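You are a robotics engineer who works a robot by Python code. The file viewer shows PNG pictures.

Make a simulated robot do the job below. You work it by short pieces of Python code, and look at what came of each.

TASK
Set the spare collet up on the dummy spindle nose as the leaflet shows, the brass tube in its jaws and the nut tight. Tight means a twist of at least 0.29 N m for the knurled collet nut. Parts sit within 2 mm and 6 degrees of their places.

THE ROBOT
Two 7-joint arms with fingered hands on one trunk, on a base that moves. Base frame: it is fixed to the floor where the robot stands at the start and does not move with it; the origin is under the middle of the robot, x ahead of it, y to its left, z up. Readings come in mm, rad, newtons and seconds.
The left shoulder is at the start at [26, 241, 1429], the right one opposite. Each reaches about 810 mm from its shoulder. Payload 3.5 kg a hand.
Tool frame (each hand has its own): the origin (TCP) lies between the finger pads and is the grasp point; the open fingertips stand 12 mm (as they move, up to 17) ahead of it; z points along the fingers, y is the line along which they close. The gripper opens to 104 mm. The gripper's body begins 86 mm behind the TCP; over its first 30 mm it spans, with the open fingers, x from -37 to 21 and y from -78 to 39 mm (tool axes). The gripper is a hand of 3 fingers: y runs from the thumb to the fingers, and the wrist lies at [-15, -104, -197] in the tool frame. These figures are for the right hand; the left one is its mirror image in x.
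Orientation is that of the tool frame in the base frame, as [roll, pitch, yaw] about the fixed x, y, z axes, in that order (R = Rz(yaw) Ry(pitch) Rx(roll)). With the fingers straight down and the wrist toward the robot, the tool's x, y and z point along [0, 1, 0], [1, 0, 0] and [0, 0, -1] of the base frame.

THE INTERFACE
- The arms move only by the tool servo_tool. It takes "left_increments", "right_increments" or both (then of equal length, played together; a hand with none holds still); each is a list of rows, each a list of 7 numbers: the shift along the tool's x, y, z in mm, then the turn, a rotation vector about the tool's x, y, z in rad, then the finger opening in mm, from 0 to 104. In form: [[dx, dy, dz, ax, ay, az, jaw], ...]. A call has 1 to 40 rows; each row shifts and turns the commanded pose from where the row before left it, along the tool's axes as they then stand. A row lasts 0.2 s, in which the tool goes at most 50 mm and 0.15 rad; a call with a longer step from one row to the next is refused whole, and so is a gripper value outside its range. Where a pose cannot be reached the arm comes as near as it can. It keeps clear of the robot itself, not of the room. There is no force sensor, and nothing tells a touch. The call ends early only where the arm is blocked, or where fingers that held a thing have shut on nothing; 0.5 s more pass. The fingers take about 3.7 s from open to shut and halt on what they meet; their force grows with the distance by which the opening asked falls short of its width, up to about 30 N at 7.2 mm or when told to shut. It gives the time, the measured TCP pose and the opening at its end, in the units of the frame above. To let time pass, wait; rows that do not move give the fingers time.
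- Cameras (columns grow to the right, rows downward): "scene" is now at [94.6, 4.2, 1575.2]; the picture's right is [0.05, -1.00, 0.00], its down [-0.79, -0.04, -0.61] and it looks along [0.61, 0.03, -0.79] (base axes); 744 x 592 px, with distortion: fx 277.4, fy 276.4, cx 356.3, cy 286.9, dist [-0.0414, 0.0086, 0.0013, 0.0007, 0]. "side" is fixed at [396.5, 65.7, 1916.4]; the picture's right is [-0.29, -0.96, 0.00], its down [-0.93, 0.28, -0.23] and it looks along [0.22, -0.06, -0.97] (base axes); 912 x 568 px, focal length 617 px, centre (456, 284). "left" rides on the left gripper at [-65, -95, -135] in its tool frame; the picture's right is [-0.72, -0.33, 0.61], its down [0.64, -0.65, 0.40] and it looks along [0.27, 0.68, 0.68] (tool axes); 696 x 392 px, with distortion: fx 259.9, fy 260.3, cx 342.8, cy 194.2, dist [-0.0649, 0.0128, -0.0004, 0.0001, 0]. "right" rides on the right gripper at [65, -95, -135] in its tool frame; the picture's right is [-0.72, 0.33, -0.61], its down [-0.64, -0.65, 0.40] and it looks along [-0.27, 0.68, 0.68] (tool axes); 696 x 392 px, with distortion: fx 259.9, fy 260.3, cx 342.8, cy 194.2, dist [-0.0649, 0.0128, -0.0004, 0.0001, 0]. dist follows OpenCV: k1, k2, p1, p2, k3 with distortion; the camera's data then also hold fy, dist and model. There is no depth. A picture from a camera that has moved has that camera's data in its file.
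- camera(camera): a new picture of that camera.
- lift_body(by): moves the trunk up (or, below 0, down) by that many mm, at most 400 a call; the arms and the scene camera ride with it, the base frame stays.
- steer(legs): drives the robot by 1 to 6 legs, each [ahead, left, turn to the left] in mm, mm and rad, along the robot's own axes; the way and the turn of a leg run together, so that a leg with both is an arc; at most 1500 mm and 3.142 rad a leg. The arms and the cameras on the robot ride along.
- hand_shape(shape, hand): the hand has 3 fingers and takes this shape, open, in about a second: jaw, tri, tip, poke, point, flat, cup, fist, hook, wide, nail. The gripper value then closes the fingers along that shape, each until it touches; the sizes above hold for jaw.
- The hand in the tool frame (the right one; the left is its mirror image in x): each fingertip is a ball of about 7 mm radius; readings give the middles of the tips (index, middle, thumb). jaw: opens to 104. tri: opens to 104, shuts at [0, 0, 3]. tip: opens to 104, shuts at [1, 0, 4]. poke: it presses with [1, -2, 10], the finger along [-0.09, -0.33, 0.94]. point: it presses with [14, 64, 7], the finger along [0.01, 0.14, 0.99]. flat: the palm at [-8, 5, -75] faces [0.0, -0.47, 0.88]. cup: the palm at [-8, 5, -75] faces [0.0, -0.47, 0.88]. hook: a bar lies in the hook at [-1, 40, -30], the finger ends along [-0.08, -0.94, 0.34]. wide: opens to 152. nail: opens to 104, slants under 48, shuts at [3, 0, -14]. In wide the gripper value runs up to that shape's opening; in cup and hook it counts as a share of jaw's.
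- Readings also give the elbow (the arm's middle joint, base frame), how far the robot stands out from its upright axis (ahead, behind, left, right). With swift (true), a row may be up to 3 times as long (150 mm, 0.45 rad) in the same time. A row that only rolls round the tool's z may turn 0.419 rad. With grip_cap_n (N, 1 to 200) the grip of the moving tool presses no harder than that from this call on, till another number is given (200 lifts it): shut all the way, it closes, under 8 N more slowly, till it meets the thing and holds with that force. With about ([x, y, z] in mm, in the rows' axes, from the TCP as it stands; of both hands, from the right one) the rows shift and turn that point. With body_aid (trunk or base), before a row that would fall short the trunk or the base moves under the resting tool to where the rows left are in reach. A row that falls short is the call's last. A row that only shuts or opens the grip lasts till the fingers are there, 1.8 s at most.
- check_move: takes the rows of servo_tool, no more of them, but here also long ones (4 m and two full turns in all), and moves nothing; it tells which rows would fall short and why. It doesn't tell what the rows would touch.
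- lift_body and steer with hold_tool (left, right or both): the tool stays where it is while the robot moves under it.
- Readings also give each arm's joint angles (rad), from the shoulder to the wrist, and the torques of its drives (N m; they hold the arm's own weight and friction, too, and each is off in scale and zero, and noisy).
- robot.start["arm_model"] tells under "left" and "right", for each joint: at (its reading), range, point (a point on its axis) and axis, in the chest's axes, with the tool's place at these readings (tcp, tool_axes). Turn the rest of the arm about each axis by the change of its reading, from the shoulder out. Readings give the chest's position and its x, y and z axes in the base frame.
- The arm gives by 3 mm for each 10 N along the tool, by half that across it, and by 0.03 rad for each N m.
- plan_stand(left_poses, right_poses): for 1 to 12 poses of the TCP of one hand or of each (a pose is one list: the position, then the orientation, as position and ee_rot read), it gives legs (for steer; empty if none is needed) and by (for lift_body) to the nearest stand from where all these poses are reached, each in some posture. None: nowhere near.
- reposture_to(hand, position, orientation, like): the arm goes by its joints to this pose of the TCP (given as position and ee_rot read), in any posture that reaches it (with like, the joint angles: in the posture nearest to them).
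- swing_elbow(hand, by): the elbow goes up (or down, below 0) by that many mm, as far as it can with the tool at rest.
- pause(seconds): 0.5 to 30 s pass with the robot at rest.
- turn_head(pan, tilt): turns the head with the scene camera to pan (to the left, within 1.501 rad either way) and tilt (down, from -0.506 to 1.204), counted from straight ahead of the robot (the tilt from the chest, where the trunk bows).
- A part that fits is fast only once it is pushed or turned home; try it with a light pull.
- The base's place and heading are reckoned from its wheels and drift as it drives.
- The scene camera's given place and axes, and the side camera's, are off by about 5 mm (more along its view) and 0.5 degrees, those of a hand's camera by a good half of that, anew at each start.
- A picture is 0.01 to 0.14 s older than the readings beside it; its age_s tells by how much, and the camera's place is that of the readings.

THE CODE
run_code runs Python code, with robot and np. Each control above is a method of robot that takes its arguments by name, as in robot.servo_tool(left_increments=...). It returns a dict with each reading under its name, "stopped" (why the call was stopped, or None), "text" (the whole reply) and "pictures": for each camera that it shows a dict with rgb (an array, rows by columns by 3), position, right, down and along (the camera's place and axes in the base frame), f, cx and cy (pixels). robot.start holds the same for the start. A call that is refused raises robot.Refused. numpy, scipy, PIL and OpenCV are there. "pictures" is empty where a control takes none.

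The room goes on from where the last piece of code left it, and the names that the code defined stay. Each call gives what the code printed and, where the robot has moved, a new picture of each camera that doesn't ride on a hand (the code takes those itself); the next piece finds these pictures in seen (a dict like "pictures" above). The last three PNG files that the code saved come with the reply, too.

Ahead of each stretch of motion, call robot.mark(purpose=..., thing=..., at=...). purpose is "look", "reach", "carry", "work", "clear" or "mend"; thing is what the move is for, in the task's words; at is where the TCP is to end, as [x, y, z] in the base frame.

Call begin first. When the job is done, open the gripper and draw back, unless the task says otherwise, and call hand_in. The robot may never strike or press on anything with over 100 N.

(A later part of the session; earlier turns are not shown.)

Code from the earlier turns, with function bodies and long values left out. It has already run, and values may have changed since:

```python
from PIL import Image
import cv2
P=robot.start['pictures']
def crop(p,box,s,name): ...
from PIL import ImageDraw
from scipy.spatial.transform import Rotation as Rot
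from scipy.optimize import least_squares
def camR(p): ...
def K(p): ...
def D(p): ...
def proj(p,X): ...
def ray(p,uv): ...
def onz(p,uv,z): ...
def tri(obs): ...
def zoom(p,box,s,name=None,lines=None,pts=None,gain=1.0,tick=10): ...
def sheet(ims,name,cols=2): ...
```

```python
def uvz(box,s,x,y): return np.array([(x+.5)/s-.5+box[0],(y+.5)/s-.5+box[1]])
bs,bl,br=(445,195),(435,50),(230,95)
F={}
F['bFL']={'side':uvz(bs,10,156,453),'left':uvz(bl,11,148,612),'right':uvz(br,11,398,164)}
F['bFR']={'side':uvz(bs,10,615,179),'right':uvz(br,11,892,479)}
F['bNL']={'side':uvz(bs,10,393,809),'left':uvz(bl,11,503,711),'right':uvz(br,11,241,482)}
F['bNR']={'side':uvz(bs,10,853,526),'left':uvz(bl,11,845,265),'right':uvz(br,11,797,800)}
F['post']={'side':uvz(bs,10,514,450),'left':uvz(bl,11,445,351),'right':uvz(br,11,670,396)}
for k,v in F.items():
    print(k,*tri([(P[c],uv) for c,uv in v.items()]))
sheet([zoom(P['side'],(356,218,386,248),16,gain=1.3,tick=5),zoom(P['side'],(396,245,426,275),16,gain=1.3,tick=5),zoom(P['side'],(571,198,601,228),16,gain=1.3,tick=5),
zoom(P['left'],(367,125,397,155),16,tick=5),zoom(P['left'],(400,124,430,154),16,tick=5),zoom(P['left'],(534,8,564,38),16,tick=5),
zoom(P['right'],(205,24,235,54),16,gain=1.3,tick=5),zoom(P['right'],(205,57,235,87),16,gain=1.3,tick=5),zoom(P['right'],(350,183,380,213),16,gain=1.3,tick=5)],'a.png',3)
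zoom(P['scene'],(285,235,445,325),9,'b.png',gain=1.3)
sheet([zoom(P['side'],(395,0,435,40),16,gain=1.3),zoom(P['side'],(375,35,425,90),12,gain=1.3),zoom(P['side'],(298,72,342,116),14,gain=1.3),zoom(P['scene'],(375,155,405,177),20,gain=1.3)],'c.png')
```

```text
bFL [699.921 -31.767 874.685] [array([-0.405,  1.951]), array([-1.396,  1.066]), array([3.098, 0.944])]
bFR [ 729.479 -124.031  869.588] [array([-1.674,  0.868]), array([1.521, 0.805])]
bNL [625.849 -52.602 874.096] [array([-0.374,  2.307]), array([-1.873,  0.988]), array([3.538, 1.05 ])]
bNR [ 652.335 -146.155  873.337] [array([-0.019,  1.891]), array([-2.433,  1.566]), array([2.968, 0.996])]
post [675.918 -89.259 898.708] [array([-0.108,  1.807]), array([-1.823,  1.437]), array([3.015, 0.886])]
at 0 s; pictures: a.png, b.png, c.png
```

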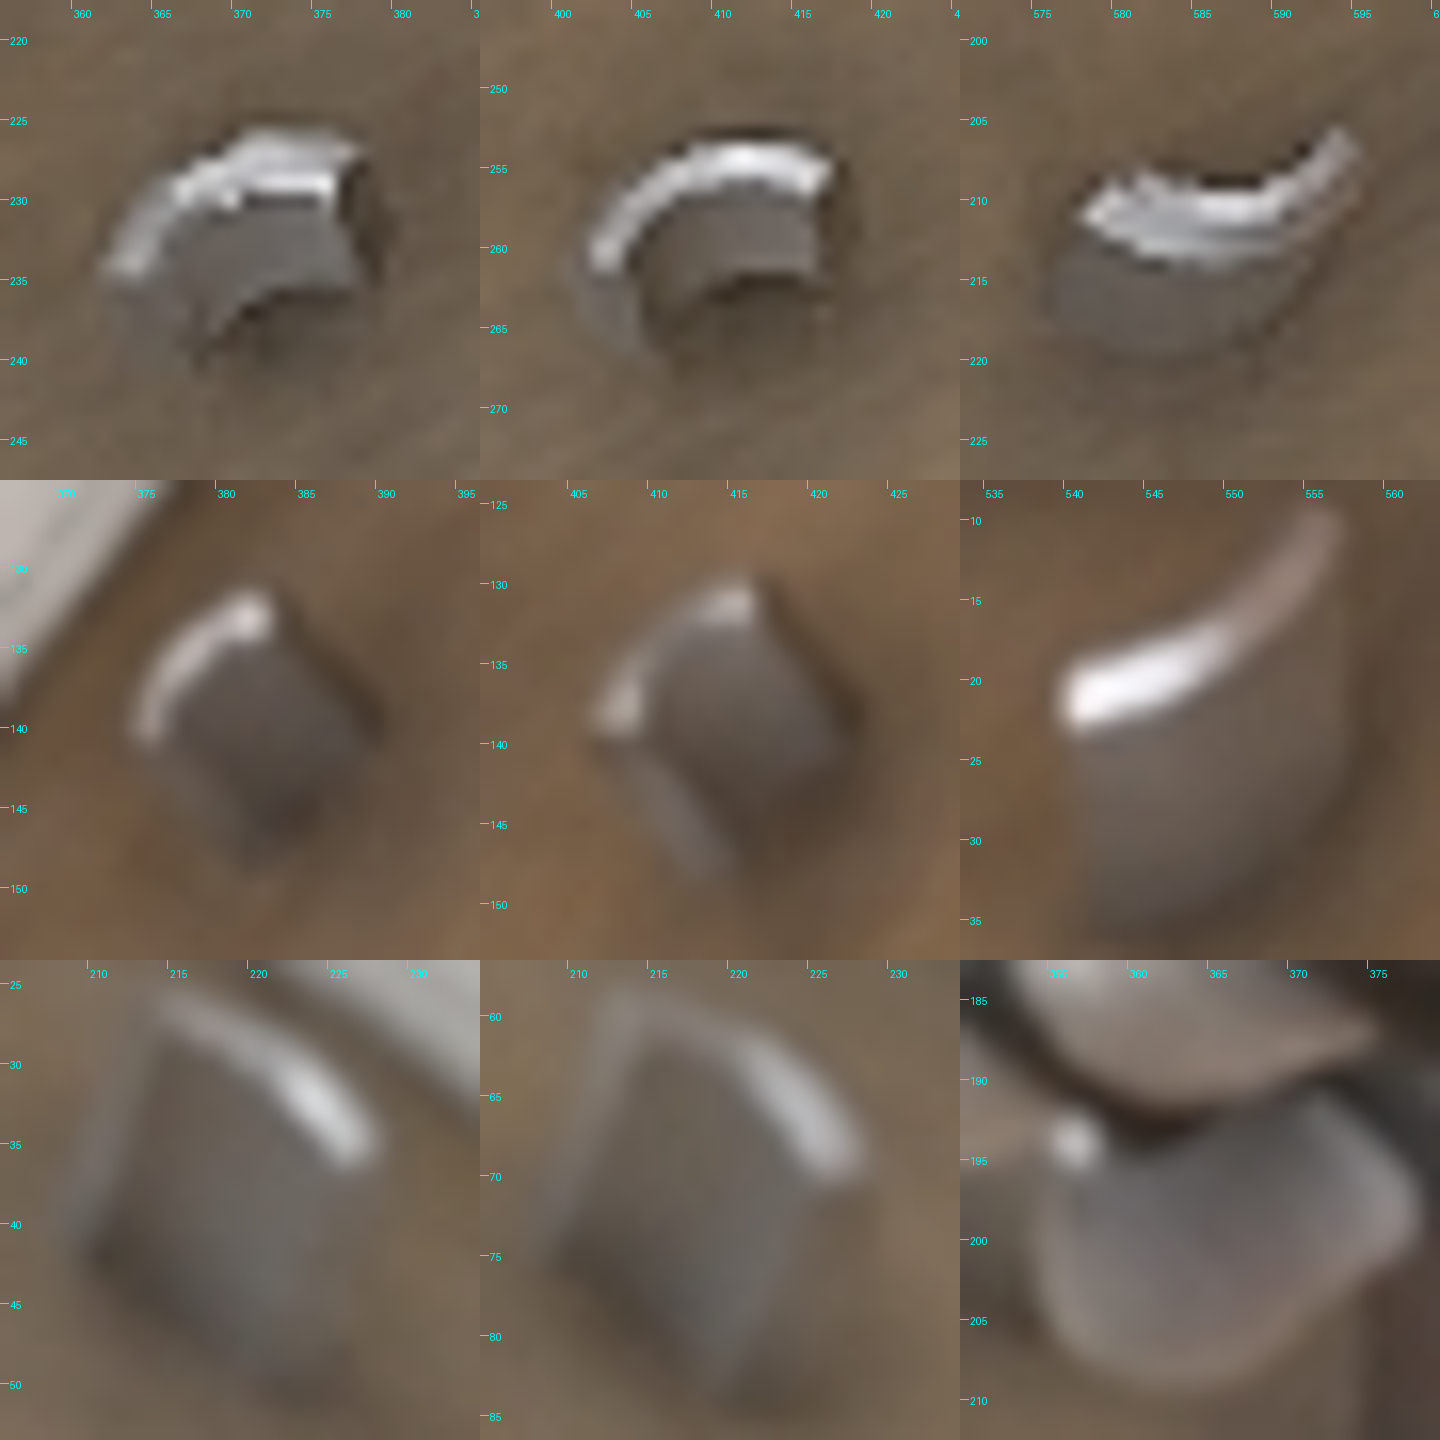

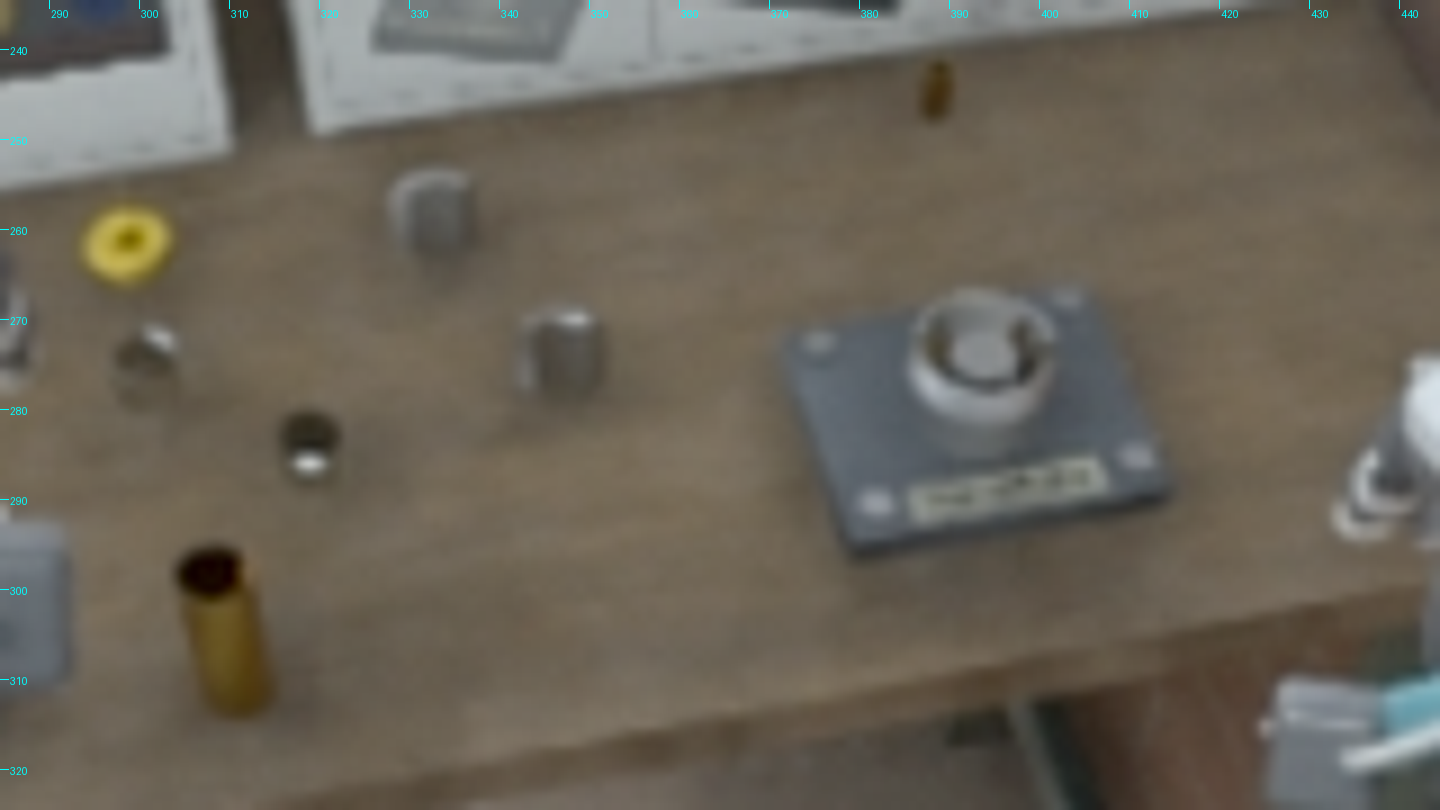

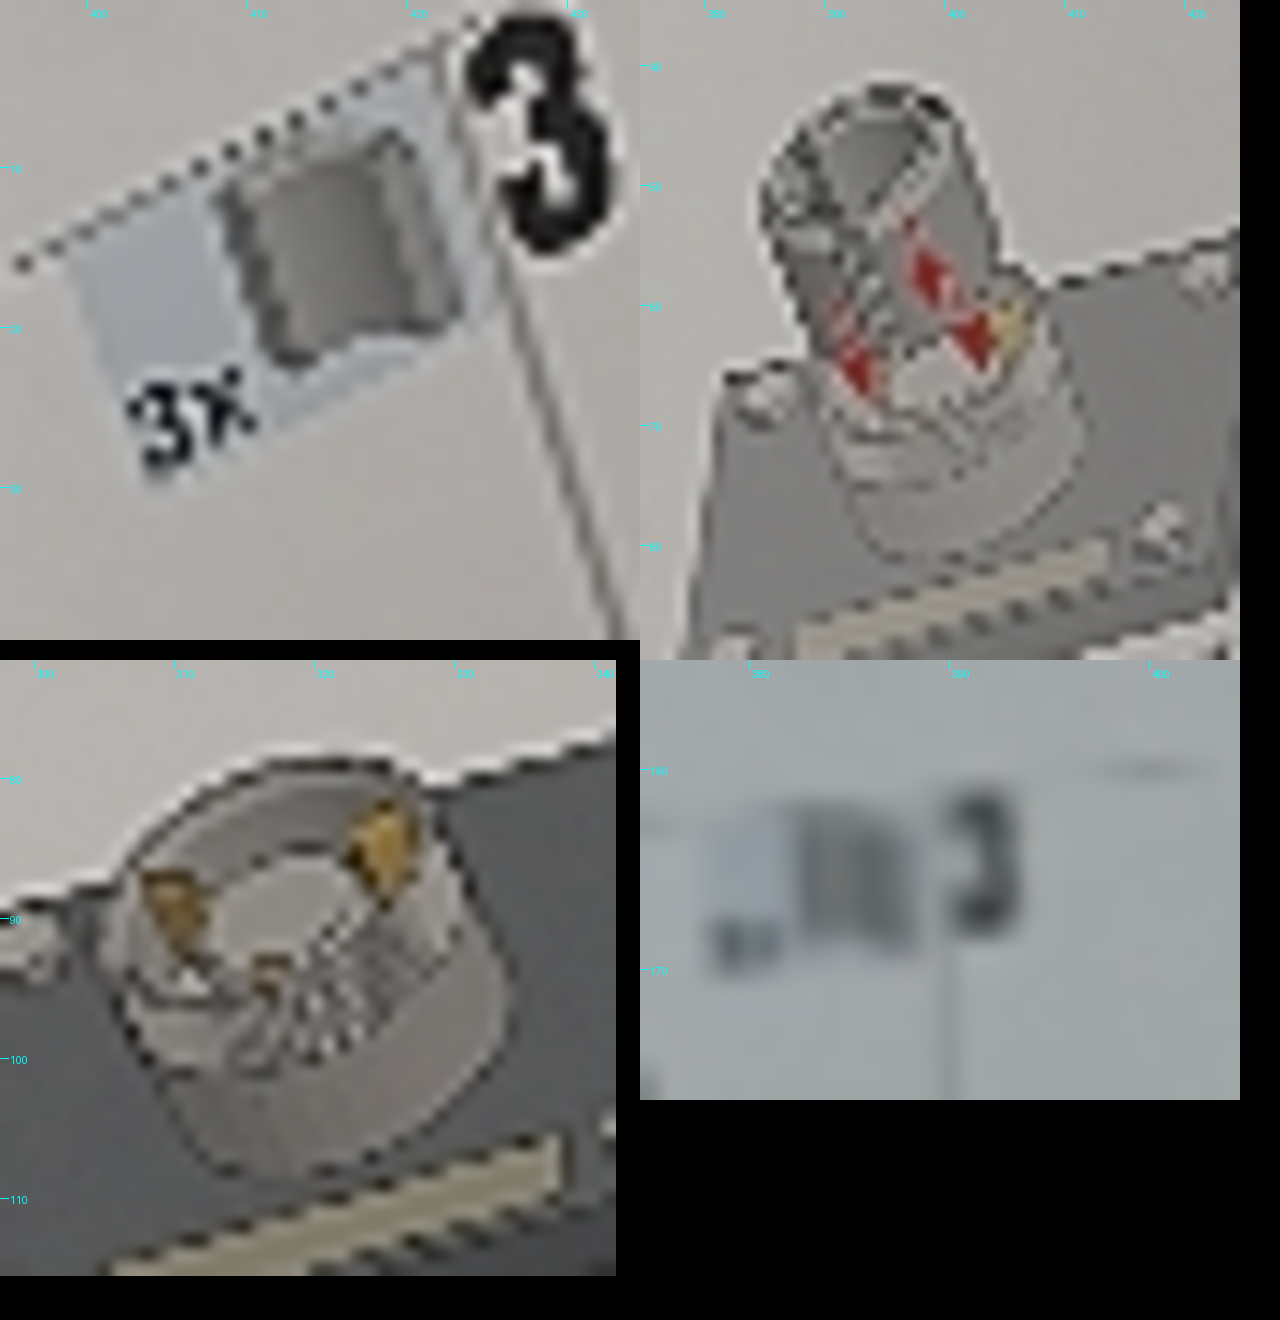

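```python
bc=(285,235)
F['bFL']['scene']=uvz(bc,9,818,342);F['bFR']['scene']=uvz(bc,9,1067,298);F['bNL']['scene']=uvz(bc,9,876,502);F['bNR']['scene']=uvz(bc,9,1137,457);F['post']['scene']=uvz(bc,9,982,353)
# rough landmarks
G={'tubeTop':{'side':(372,351),'left':(400,205),'right':(75,15),'scene':(307.8,298)},
'yel':{'side':(309,260),'left':(350,178),'scene':(298.7,261)},
'ring1':{'side':(369,297.5),'left':(394,178),'right':(153,40),'scene':(319,283)},
'lfBL':{'side':(335,214.5),'left':(360,147),'right':(214,17),'scene':(319,249)},
'lfBR':{'side':(531,104),'left':(461,17),'right':(371,133),'scene':(430,234)},
'lfTL':{'side':(249,70),'left':(263,67),'scene':(306,159.5)},
'lfTR':{'right':(452,30),'scene':(429,148)},
'bolt2':{'side':(311.5,353),'left':(363,235)},
'tabNR':{'side':(634,226),'left':(611,1)},
}
GX={k:tri([(P[c],np.array(uv)) for c,uv in v.items()]) for k,v in G.items()}
for k in GX: print(k,*GX[k])
def tile(p,uv,h=10,s=16,**k):
    b=(int(round(uv[0]))-h,int(round(uv[1]))-h,int(round(uv[0]))+h,int(round(uv[1]))+h)
    im=zoom(p,b,s,tick=5,**k); d=ImageDraw.Draw(im); x=(uv[0]-b[0]+.5)*s-.5;y=(uv[1]-b[1]+.5)*s-.5
    d.line([(x-5,y),(x+5,y)],fill=(255,0,0)); d.line([(x,y-5),(x,y+5)],fill=(255,0,0)); return im
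blank=Image.new('RGB',(320,320))
ks=list(G)
for nm,kk in (('a.png',ks[:4]),('b.png',ks[4:8])):
    sheet([tile(P[c],G[k][c],gain=1.3) if c in G[k] else blank for k in kk for c in ('side','left','right','scene')],nm,4)
```

```text
tubeTop [544.41  164.599 927.745] [array([-1.571,  3.874]), array([-1.278,  0.163]), array([5.209, 2.545]), array([ 1.031, -0.546])]
yel [745.694 236.976 863.471] [array([-2.457,  1.586]), array([0.573, 0.23 ]), array([ 1.255, -0.657])]
ring1 [643.557 151.306 874.77 ] [array([-1.691,  3.515]), array([-0.863,  0.834]), array([3.488, 1.871]), array([ 0.992, -0.893])]
lfBL [814.413 174.263 858.721] [array([-2.887,  2.937]), array([-0.197,  0.633]), array([1.442, 1.038]), array([ 1.499, -0.867])]
lfBR [ 923.276 -237.681  857.396] [array([-0.864,  1.949]), array([-0.856,  1.626]), array([0.914, 1.229]), array([ 0.573, -1.299])]
lfTL [ 954.913  209.13  1126.978] [array([-1.243,  2.166]), array([0.504, 1.584]), array([ 1.383, -1.625])]
lfTR [1050.6   -193.188 1124.615] [array([-0.498, -0.41 ]), array([ 0.447, -0.051])]
bolt2 [583.058 268.511 872.07 ] [array([-1.86 ,  1.334]), array([ 1.082, -1.421])]
tabNR [ 640.374 -343.977  860.444] [array([1.808, 0.896]), array([-2.804,  1.047])]
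at 0 s; pictures: a.png, b.png
```

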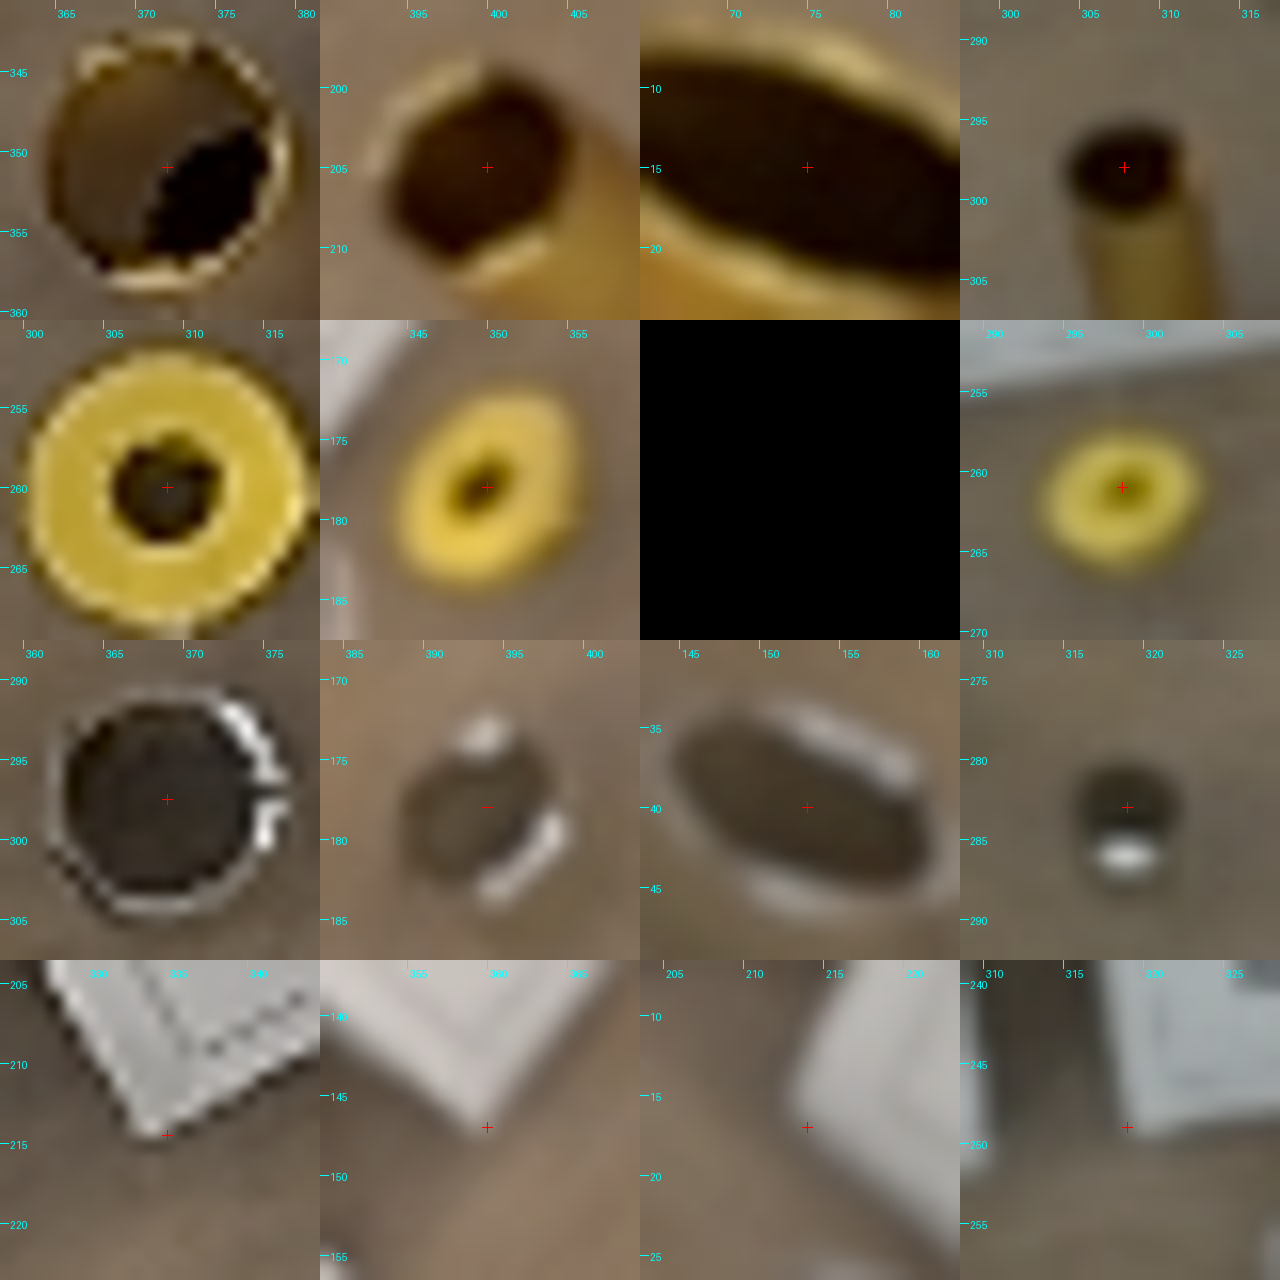

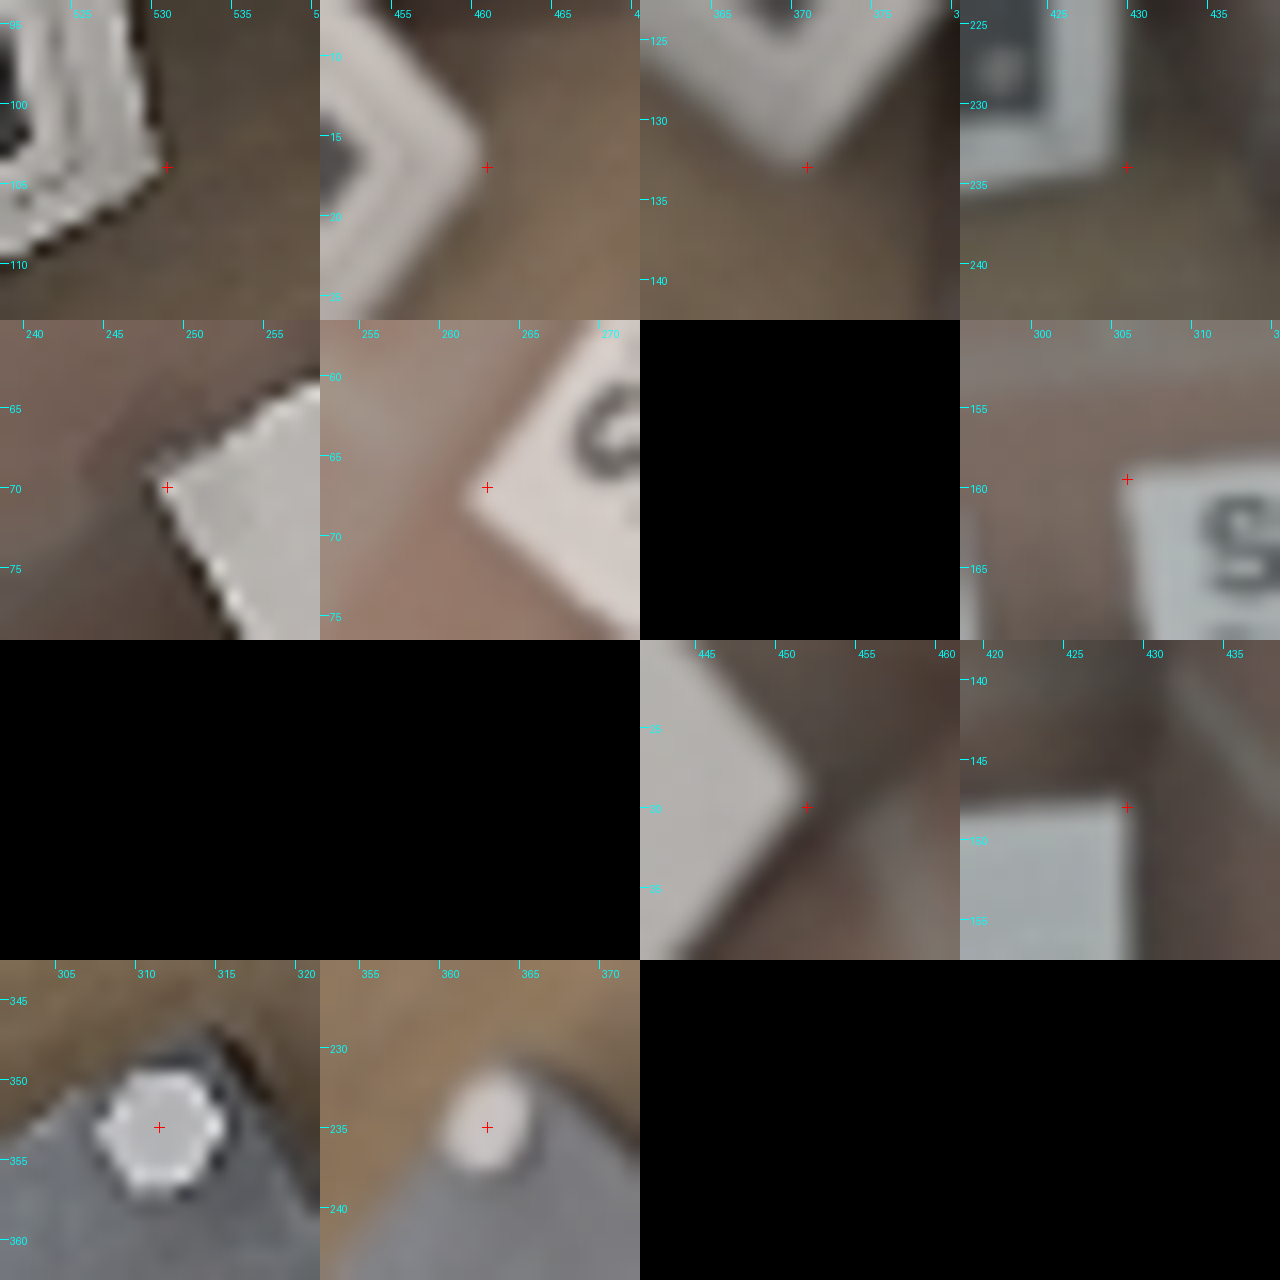

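```python
F.update({'tubeTop':{'side':(371.8,350.7),'left':(399.4,205.1),'right':(75.5,15.2),'scene':(307.8,297.9)},
'yel':{'side':(308.9,260.1),'left':(349.6,178.1),'scene':(298.7,261.2)},
'ring1':{'side':(368.7,297.4),'left':(393.5,178.3),'right':(152.6,39.8),'scene':(319,282.8)},
'lfBL':{'side':(333.6,215),'left':(359.6,147.5),'right':(212.8,16.2),'scene':(319.1,249.7)},
'lfBR':{'side':(530.9,104.3),'left':(461.2,16.4),'right':(370.2,133.9),'scene':(429.3,234.3)},
'lfTL':{'side':(248.1,69.7),'left':(261.3,67.8),'scene':(305.6,158.9)},
'lfTR':{'right':(452.4,28.8),'scene':(429.1,147.3)},
'bolt2':{'side':(311.5,353.1),'left':(363,234.7)}})
PIC={c:(c,P[c]) for c in P}   # name -> (camera, raw picture)
CAL={c:np.zeros(6) for c in P}
DP={}
def corr(p,e):
    R=camR(p); q=dict(p); q['position']=np.array(p['position'])+R.T@e[:3]
    R2=(R.T@Rot.from_rotvec(e[3:]).as_matrix()).T
    q['right'],q['down'],q['along']=R2; return q
def C(n):
    c,p=PIC[n]; return corr(p,CAL[c]+DP.get(n,np.zeros(6)))
SAMEZ=[['bFL','bFR','bNL','bNR'],['lfBL','lfBR'],['lfTL','lfTR']]
LM={}
def BA(verbose=True):
    cams=list(CAL); ks=[k for k in F if len(F[k])>1]; pics=sorted({n for k in ks for n in F[k] if PIC[n][0]!='side'})
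    X0=[tri([(C(n),np.array(uv)) for n,uv in F[k].items()])[0] for k in ks]
    x0=np.r_[np.concatenate([CAL[c] for c in cams]),np.zeros(6*len(pics)),np.ravel(X0)]
    def un(x):
        return ({c:x[6*i:6*i+6] for i,c in enumerate(cams)},{n:x[6*(4+i):6*(5+i)] for i,n in enumerate(pics)},dict(zip(ks,x[6*(4+len(pics)):].reshape(-1,3))))
    alln=sorted({n for k in ks for n in F[k]})
    def res(x):
        cal,dp,X=un(x); r=[]
        for n in alln:
            q=corr(PIC[n][1],cal[PIC[n][0]]+dp.get(n,0)); kk=[k for k in ks if n in F[k]]
            r+=list(((proj(q,[X[k] for k in kk])-np.array([F[k][n] for k in kk]))/np.array([[.5 if k[:2]=='lf' else .25] for k in kk])).ravel())
        for c in cams:
            s=1 if c in('side','scene') else .6
            r+=list(cal[c]/(s*np.array([3.5,3.5,6,.006,.006,.006])))
        for n in pics: r+=list(dp[n]/np.array([.2,.2,.2,.0008,.0008,.0008]))
        for g in SAMEZ:
            z=np.array([X[k][2] for k in g if k in X]); r+=list((z-z.mean())/.1)
        return np.array(r)
    s=least_squares(res,x0,x_scale='jac',loss='soft_l1',f_scale=2)
    cal,dp,X=un(s.x); CAL.update(cal); DP.update(dp); LM.update(X)
    sd=un(np.sqrt(np.diag(np.linalg.inv(s.jac.T@s.jac))))
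    if verbose:
        print('cost',s.cost,len(s.fun)-len(s.x))
        for c in cams: print(c,cal[c][:3],np.degrees(cal[c][3:]),'sd',sd[0][c][:3],np.degrees(sd[0][c][3:]))
        for k in ks: print(k,X[k],'sd',sd[2][k].round(1),'maxres %.2f'%max(np.abs(proj(C(n),X[k])[0]-uv).max() for n,uv in F[k].items()))
BA()
```

```text
cost 9.86218557157579 59
scene [ 0.861  1.596 -0.203] [ 0.193  0.094 -0.02 ] sd [2.569 2.632 3.272] [0.19  0.181 0.153]
right [ 1.292 -0.407 -1.873] [-0.006  0.102 -0.033] sd [1.713 1.694 2.933] [0.167 0.147 0.138]
left [-0.121  0.403  5.562] [-0.06   0.07   0.032] sd [1.614 1.654 2.721] [0.158 0.149 0.129]
side [ 0.346  1.58  -1.806] [-0.513 -0.043 -0.116] sd [2.777 3.162 4.638] [0.22  0.171 0.157]
bFL [689.785 -29.117 882.743] sd [4.7 1.9 5. ] maxres 0.18
bFR [ 715.245 -120.859  882.748] sd [5.  2.2 5. ] maxres 0.14
bNL [616.948 -49.584 882.741] sd [4.1 1.9 5. ] maxres 0.07
bNR [ 642.443 -141.169  882.736] sd [4.4 2.3 5. ] maxres 0.16
post [666.188 -85.53  906.655] sd [4.5 2.  4.8] maxres 0.12
tubeTop [539.074 163.452 934.14 ] sd [3.4 2.1 4.4] maxres 0.17
yel [730.776 234.046 877.993] sd [5.2 2.8 5.4] maxres 0.22
ring1 [635.642 150.444 883.301] sd [4.3 2.2 5. ] maxres 0.24
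lfBL [803.516 173.864 866.319] sd [5.9 2.6 5.5] maxres 0.44
lfBR [ 909.249 -232.006  866.313] sd [7.  3.3 5.5] maxres 0.36
lfTL [ 945.352  210.52  1130.163] sd [6.7 2.8 3.5] maxres 0.12
lfTR [1049.407 -193.7   1130.162] sd [9.2 3.1 3.5] maxres 0.04
bolt2 [570.058 265.135 889.547] sd [3.9 2.9 5.1] maxres 0.08
at 0 s; pictures: none, as the robot has not moved
```

```python
def circ(c,r,z,a0=0,a1=360,n=49):
    a=np.radians(np.linspace(a0,a1,n)); return np.c_[c[0]+r*np.cos(a),c[1]+r*np.sin(a),np.full(n,z)]
def T2(**o): return tri([(C(n),np.array(uv)) for n,uv in o.items()])
print('rim centre',T2(side=uvz(bs,10,517,439),left=uvz(bl,11,440,329),right=uvz(br,11,686,370)))
print('plate NL top',T2(side=uvz(bs,10,366,905),left=uvz(bl,11,540,800),right=uvz(br,11,112,520)))
print('plate NL bot',T2(side=uvz(bs,10,364,920),left=uvz(bl,11,548,838),right=uvz(br,11,102,565)))
print('J1 ends',T2(side=(363.4,234.2),left=(375.8,140.3),right=(214.5,26)),T2(side=(376.8,228),left=(382.6,131.8),right=(227,35.8)))
print('J2 ends',T2(side=(403.3,260.8),left=(408,138.8),right=(214,59)),T2(side=(416.8,255.6),left=(415.9,130.8),right=(227.3,69.6)))
print('J3 ends',T2(side=(578.8,210.4),left=(540.3,21.3)),T2(side=(594.6,206.2),left=(556.3,9.6)))
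N=LM['post']
zr=915
for uv in [(500.6,231.3),(485.7,240.8),(500.6,247.5)]:
    X=onz(C('side'),uv,909)-N; print('key',X,np.degrees(np.arctan2(X[1],X[0])),np.hypot(*X[:2]))
L=[circ(N,11,N[2]),circ(N,21.5,zr),circ(N,24.5,zr-9),circ(N,24.5,880)]
sheet([zoom(C('side'),(475,220,520,265),15,lines=L,gain=1.3),zoom(C('left'),(454,62,499,107),15,lines=L),zoom(C('right'),(265,110,310,155),15,lines=L,gain=1.3)],'a.png')
Tt=LM['tubeTop'];L=[circ(Tt,12.7,Tt[2]),circ(Tt,12.7,866)]
nut=onz(C('side'),(219.5,356.4),905);print('nut',nut)
L2=[circ(nut,13.5,905),circ(nut,28,905),circ(nut,30,866)]
sheet([zoom(C('right'),(40,0,115,75),9,lines=L),zoom(C('left'),(385,190,430,235),15,lines=L),zoom(C('side'),(197,332,247,382),13,lines=L2,gain=1.8),zoom(C('right'),(0,0,50,50),13,lines=L2,gain=1.8)],'b.png')
sheet([zoom(C('side'),(392,92,462,162),10,gain=1.8),zoom(C('side'),(327,137,392,202),10,gain=1.8),zoom(C('right'),(280,20,350,90),10,gain=1.8),zoom(C('side'),(440,0,505,65),10,gain=1.3)],'c.png')
```

```text
rim centre (array([665.945, -85.449, 912.543]), [array([0.032, 0.194]), array([-0.375, -0.064]), array([0.077, 0.289])])
plate NL top (array([602.3  , -41.491, 876.548]), [array([0.485, 0.477]), array([-0.691,  0.63 ]), array([ 0.897, -0.049])])
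plate NL bot (array([603.188, -41.949, 865.194]), [array([ 0.525, -0.172]), array([-0.1  ,  0.367]), array([-0.08 , -0.345])])
J1 ends (array([741.643, 129.148, 900.246]), [array([0.224, 0.042]), array([-0.127,  0.281]), array([ 0.314, -0.045])]) (array([745.527, 104.814, 901.101]), [array([-0.145,  0.176]), array([0.181, 0.311]), array([ 0.604, -0.195])])
J2 ends (array([675.933,  76.294, 901.375]), [array([0.059, 0.273]), array([-0.225,  0.175]), array([0.495, 0.144])]) (array([678.885,  52.674, 900.6  ]), [array([-0.517,  0.175]), array([ 0.242, -0.283]), array([0.09 , 0.136])])
J3 ends (array([ 677.456, -240.196,  899.381]), [array([0.1  , 0.034]), array([-0.117,  0.052])]) (array([ 677.038, -271.352,  895.721]), [array([0.866, 0.334]), array([-1.081,  0.468])])
key [ 11.09  -11.408   2.345] -45.81036669444161 15.910366282521075
key [ 2.182 17.945  2.345] 83.06582074055541 18.077437419287143
key [-16.315  -2.818   2.345] -170.20193091737892 16.556392426921605
nut [604.944 408.093 905.   ]
at 0 s; pictures: a.png, b.png, c.png
```

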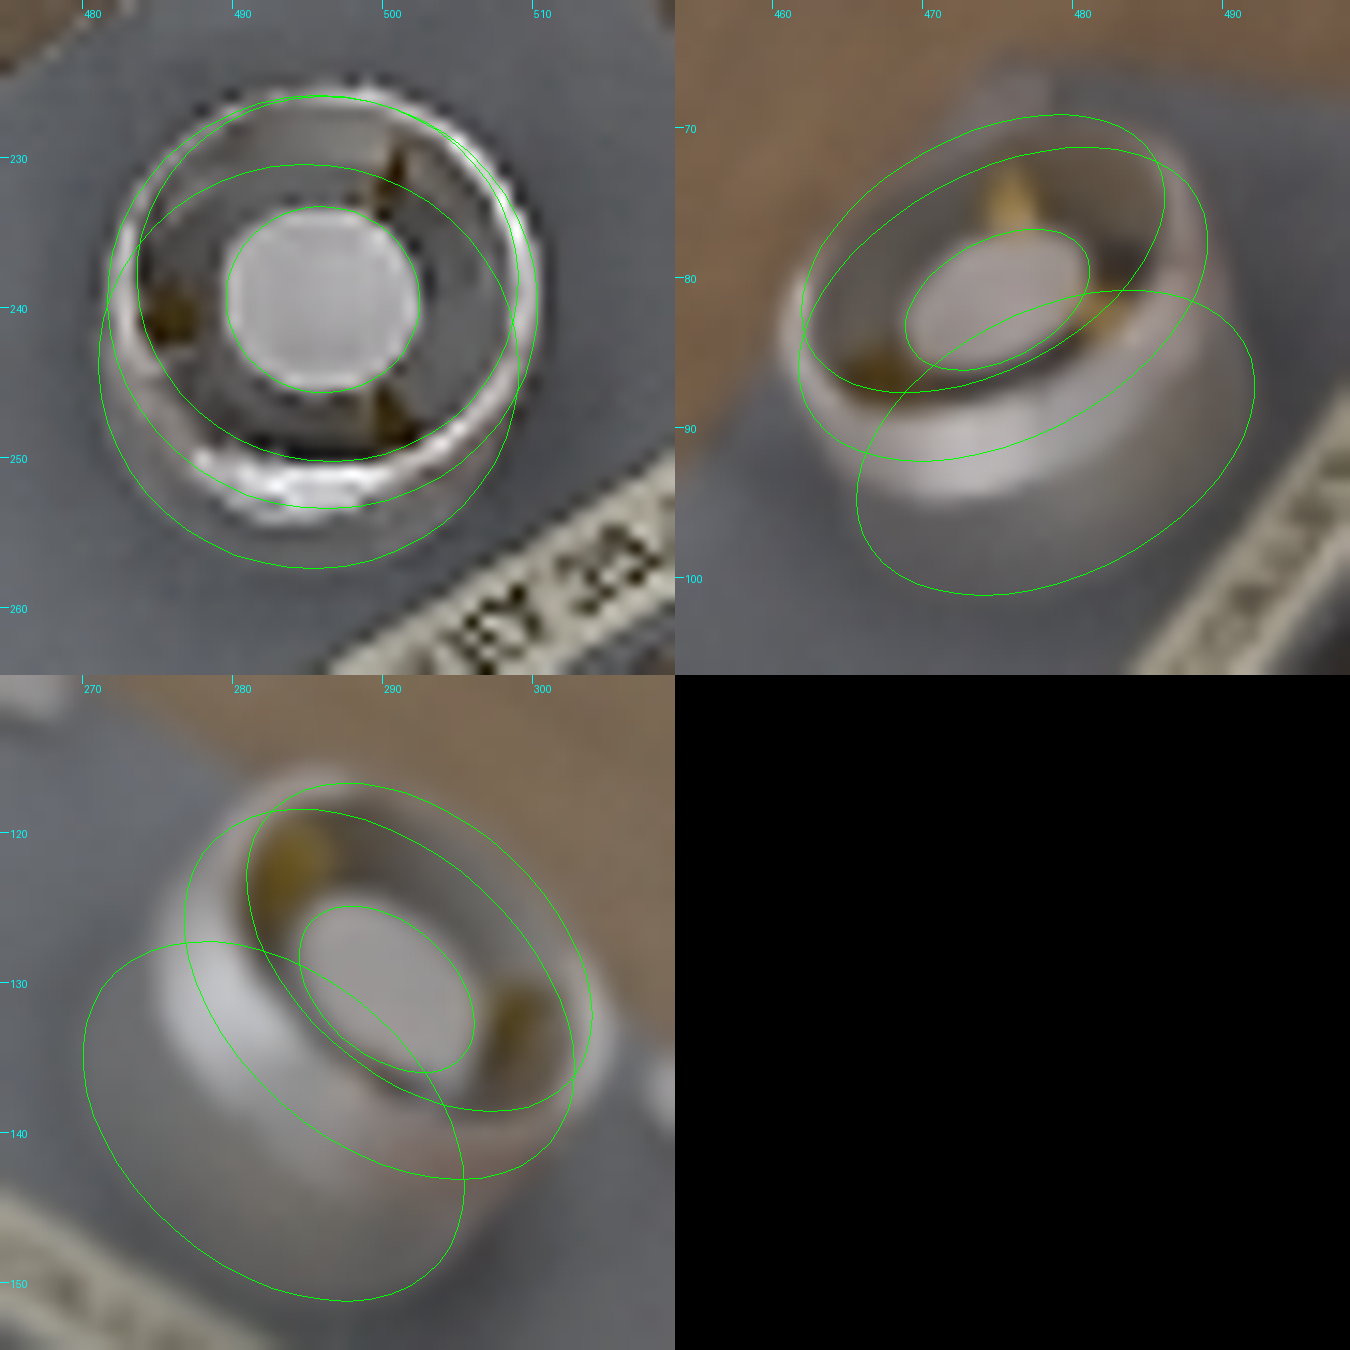

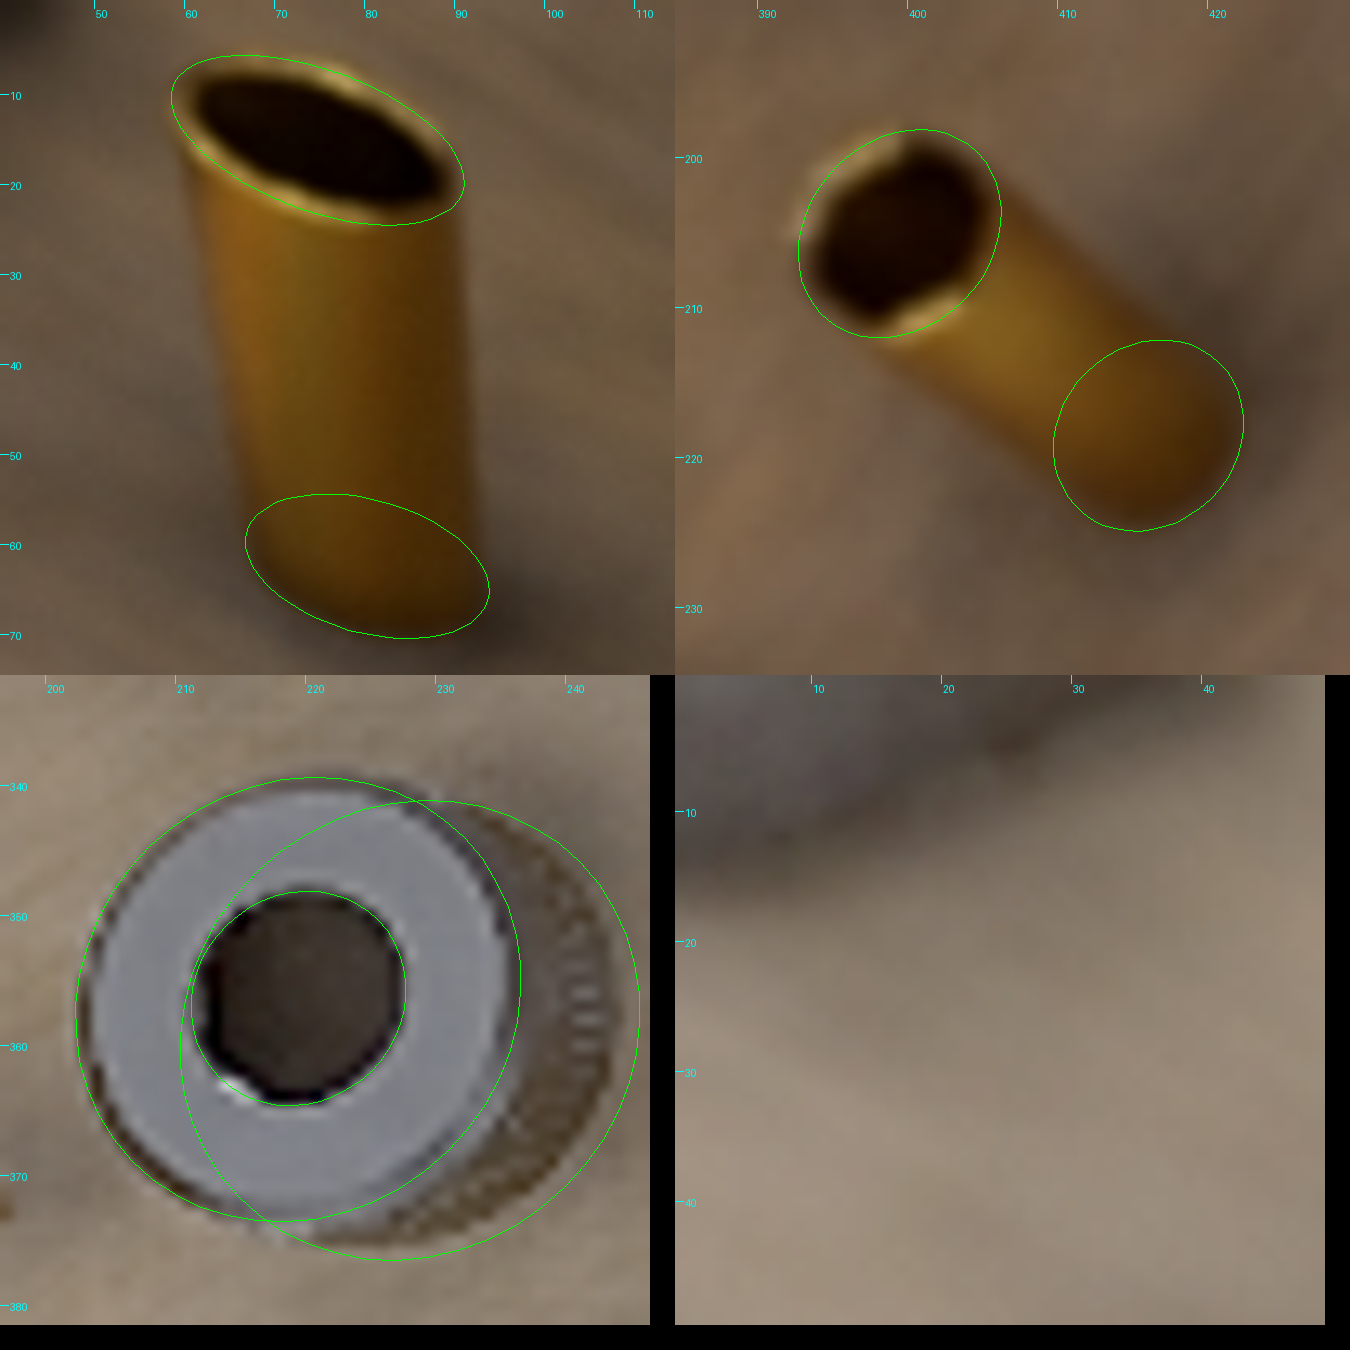

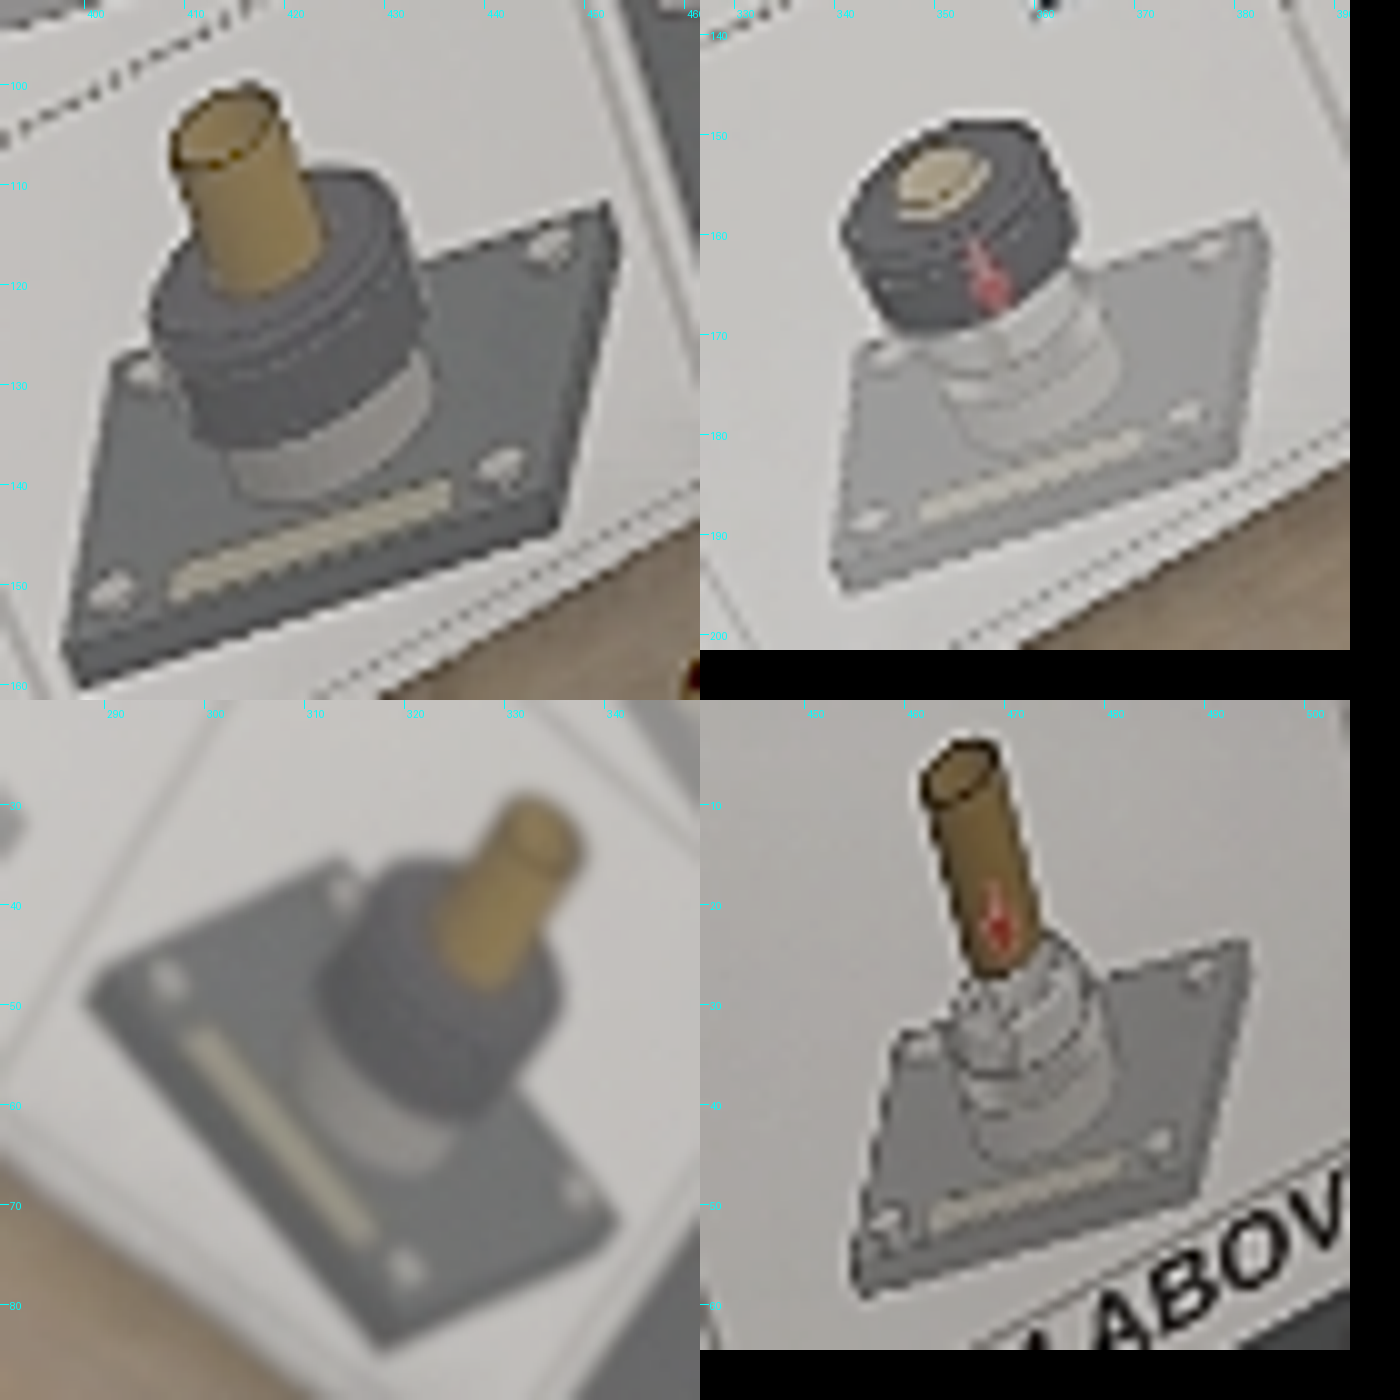

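```python
AM=robot.start['arm_model']
def rodr(a,t):
    a=np.array(a)/np.linalg.norm(a);Kk=np.array([[0,-a[2],a[1]],[a[2],0,-a[0]],[-a[1],a[0],0]]);return np.eye(3)+np.sin(t)*Kk+(1-np.cos(t))*Kk@Kk
def FK(h,q):
    m=AM[h];R=np.eye(3);t=np.zeros(3);pts=[];axs=[]
    for i in range(7):
        p=np.array(m['point'][i]);pts.append(R@p+t);axs.append(R@np.array(m['axis'][i]))
        Ri=rodr(m['axis'][i],q[i]-m['at'][i]);t=t+R@(p-Ri@p);R=R@Ri
    return R@np.array(m['tcp'])+t,R@np.array(m['tool_axes']).T,np.array(pts),np.array(axs)
def Jac(h,q):
    p,R,pts,axs=FK(h,q);return np.r_[np.cross(axs,p-pts).T,axs.T],p,R,pts
def Rpsi(psi):
    a=np.radians(psi);return np.array([[-np.sin(a),np.cos(a),0],[np.cos(a),np.sin(a),0],[0,0,-1]]).T
def Rz(d): return Rot.from_euler('z',d,degrees=True).as_matrix()
def IK(h,p,R,q0,it=60,center=.3):
    lo,hi=np.array(AM[h]['range']).T;q=np.array(q0,float);W=np.r_[np.ones(3)/300,np.ones(3)]
    for k in range(it):
        J,pp,RR,pts=Jac(h,q);e=np.r_[p-pp,Rot.from_matrix(R@RR.T).as_rotvec()]*W;J=J*W[:,None]
        Ji=J.T@np.linalg.inv(J@J.T+1e-4*np.eye(6))
        g=np.exp(-(q-lo)/.25)-np.exp(-(hi-q)/.25)
        dq=Ji@e+(np.eye(7)-Ji@J)@g*center*(k<it-5)
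        dq*=min(1,.3/np.abs(dq).max()) if np.abs(dq).max()>0 else 1
        q=np.clip(q+dq,lo,hi)
    return q,np.linalg.norm(e),np.minimum(q-lo,hi-q).min(),pts
CA=np.array(robot.start['chest axes']).T
def chest(st):
    x,y,hd,dz=st;return np.array([x,y,0])+Rz(hd)@np.array([5,-3,1429+dz]),Rz(hd)@CA
def test(st,h,p,psi,q0=None):
    c,Rc=chest(st);q,e,m,pts=IK(h,Rc.T@(np.array(p)-c),Rc.T@Rpsi(psi),q0 if q0 is not None else AM['right']['at'],it=40)
    el=Rc@pts[3]+c
    return q,e,m,el
Ut=Rz(15.5)
poses=[('left',(748,117,895),9),('left',(682,64,895),7),('left',(681,-81,925),15.5),('left',(662,-100,925),-104.5),('left',(662,-100,975),-104.5),('left',(605,408,890),15),('left',(539,163,925),-20),('right',(672,-255,895),0),('right',(655,-74,925),-44.5),('right',(655,-74,975),-44.5),('right',(655,-74,925),135.5),('left',(672,-255,895),0)]
import time;t0=time.time()
for st in [(200,30,0,-100),(200,30,0,-200),(220,0,-15,-100),(220,0,-15,-200),(230,-20,-10,-150),(200,30,15,-150)]:
    out=[]
    for h,p,psi in poses:
        q,e,m,el=test(st,h,p,psi);out.append('%.2f'%m if e<.01 else 'X%.2f'%e)
        if h=='right': out[-1]+='(v%d)'%(Ut.T@el)[1]
    print(st,out)
print(time.time()-t0)
def pose6(p,psi): return list(map(float,p))+[float(a) for a in Rot.from_matrix(Rpsi(psi)).as_euler('xyz')]
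r=robot.plan_stand(left_poses=[pose6(p,s) for h,p,s in poses[:7]],right_poses=[pose6(p,s) for h,p,s in poses[7:10]]);print(r['text'])
for uv in [(634,226),(174,512),(540,92),(90,345)]: X=onz(C('side'),uv,866);print(X,Ut.T@X)
```

```text
(200, 30, 0, -100) ['0.60', '0.57', '0.11', 'X0.03', '0.19', '0.63', '0.28', '0.78(v-479)', '0.21(v-282)', '0.14(v-247)', '0.49(v-375)', 'X1.27']
(200, 30, 0, -200) ['0.53', '0.37', '0.18', '0.25', '0.28', '0.40', '0.06', '0.56(v-507)', '0.08(v-216)', '0.01(v-195)', '0.44(v-415)', 'X1.04']
(220, 0, -15, -100) ['0.65', '0.50', '0.29', '0.74', '0.78', '0.38', '0.06', '0.86(v-464)', '0.25(v-323)', '0.12(v-325)', 'X0.08(v-287)', 'X0.26']
(220, 0, -15, -200) ['0.40', '0.22', '0.05', '0.80', '0.76', '0.24', 'X0.41', '0.70(v-495)', '0.00(v-318)', 'X0.15(v-325)', '0.17(v-340)', '0.06']
(230, -20, -10, -150) ['0.54', '0.38', '0.17', '0.73', '0.75', '0.40', 'X0.12', '0.69(v-508)', '0.08(v-306)', '0.01(v-275)', '0.34(v-389)', 'X0.02']
(200, 30, 15, -150) ['0.33', '0.35', 'X0.43', 'X0.69', 'X0.41', '0.73', '0.37', '0.44(v-543)', '0.16(v-210)', '0.09(v-183)', '0.55(v-456)', 'X1.51']
0.6186492443084717
legs: [[375.0, 0.0, 0.0], [0.0, 0.0, -0.262]]
by: 0.0
[ 631.153 -334.919  866.   ] [ 518.695 -491.406  866.   ]
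[387.641 542.793 866.   ] [518.598 419.46  866.   ]
[ 928.86  -256.429  866.   ] [ 826.55 -495.33  866.  ]
[695.028 629.486 866.   ] [837.973 420.854 866.   ]
at 0 s; pictures: scene, side
```

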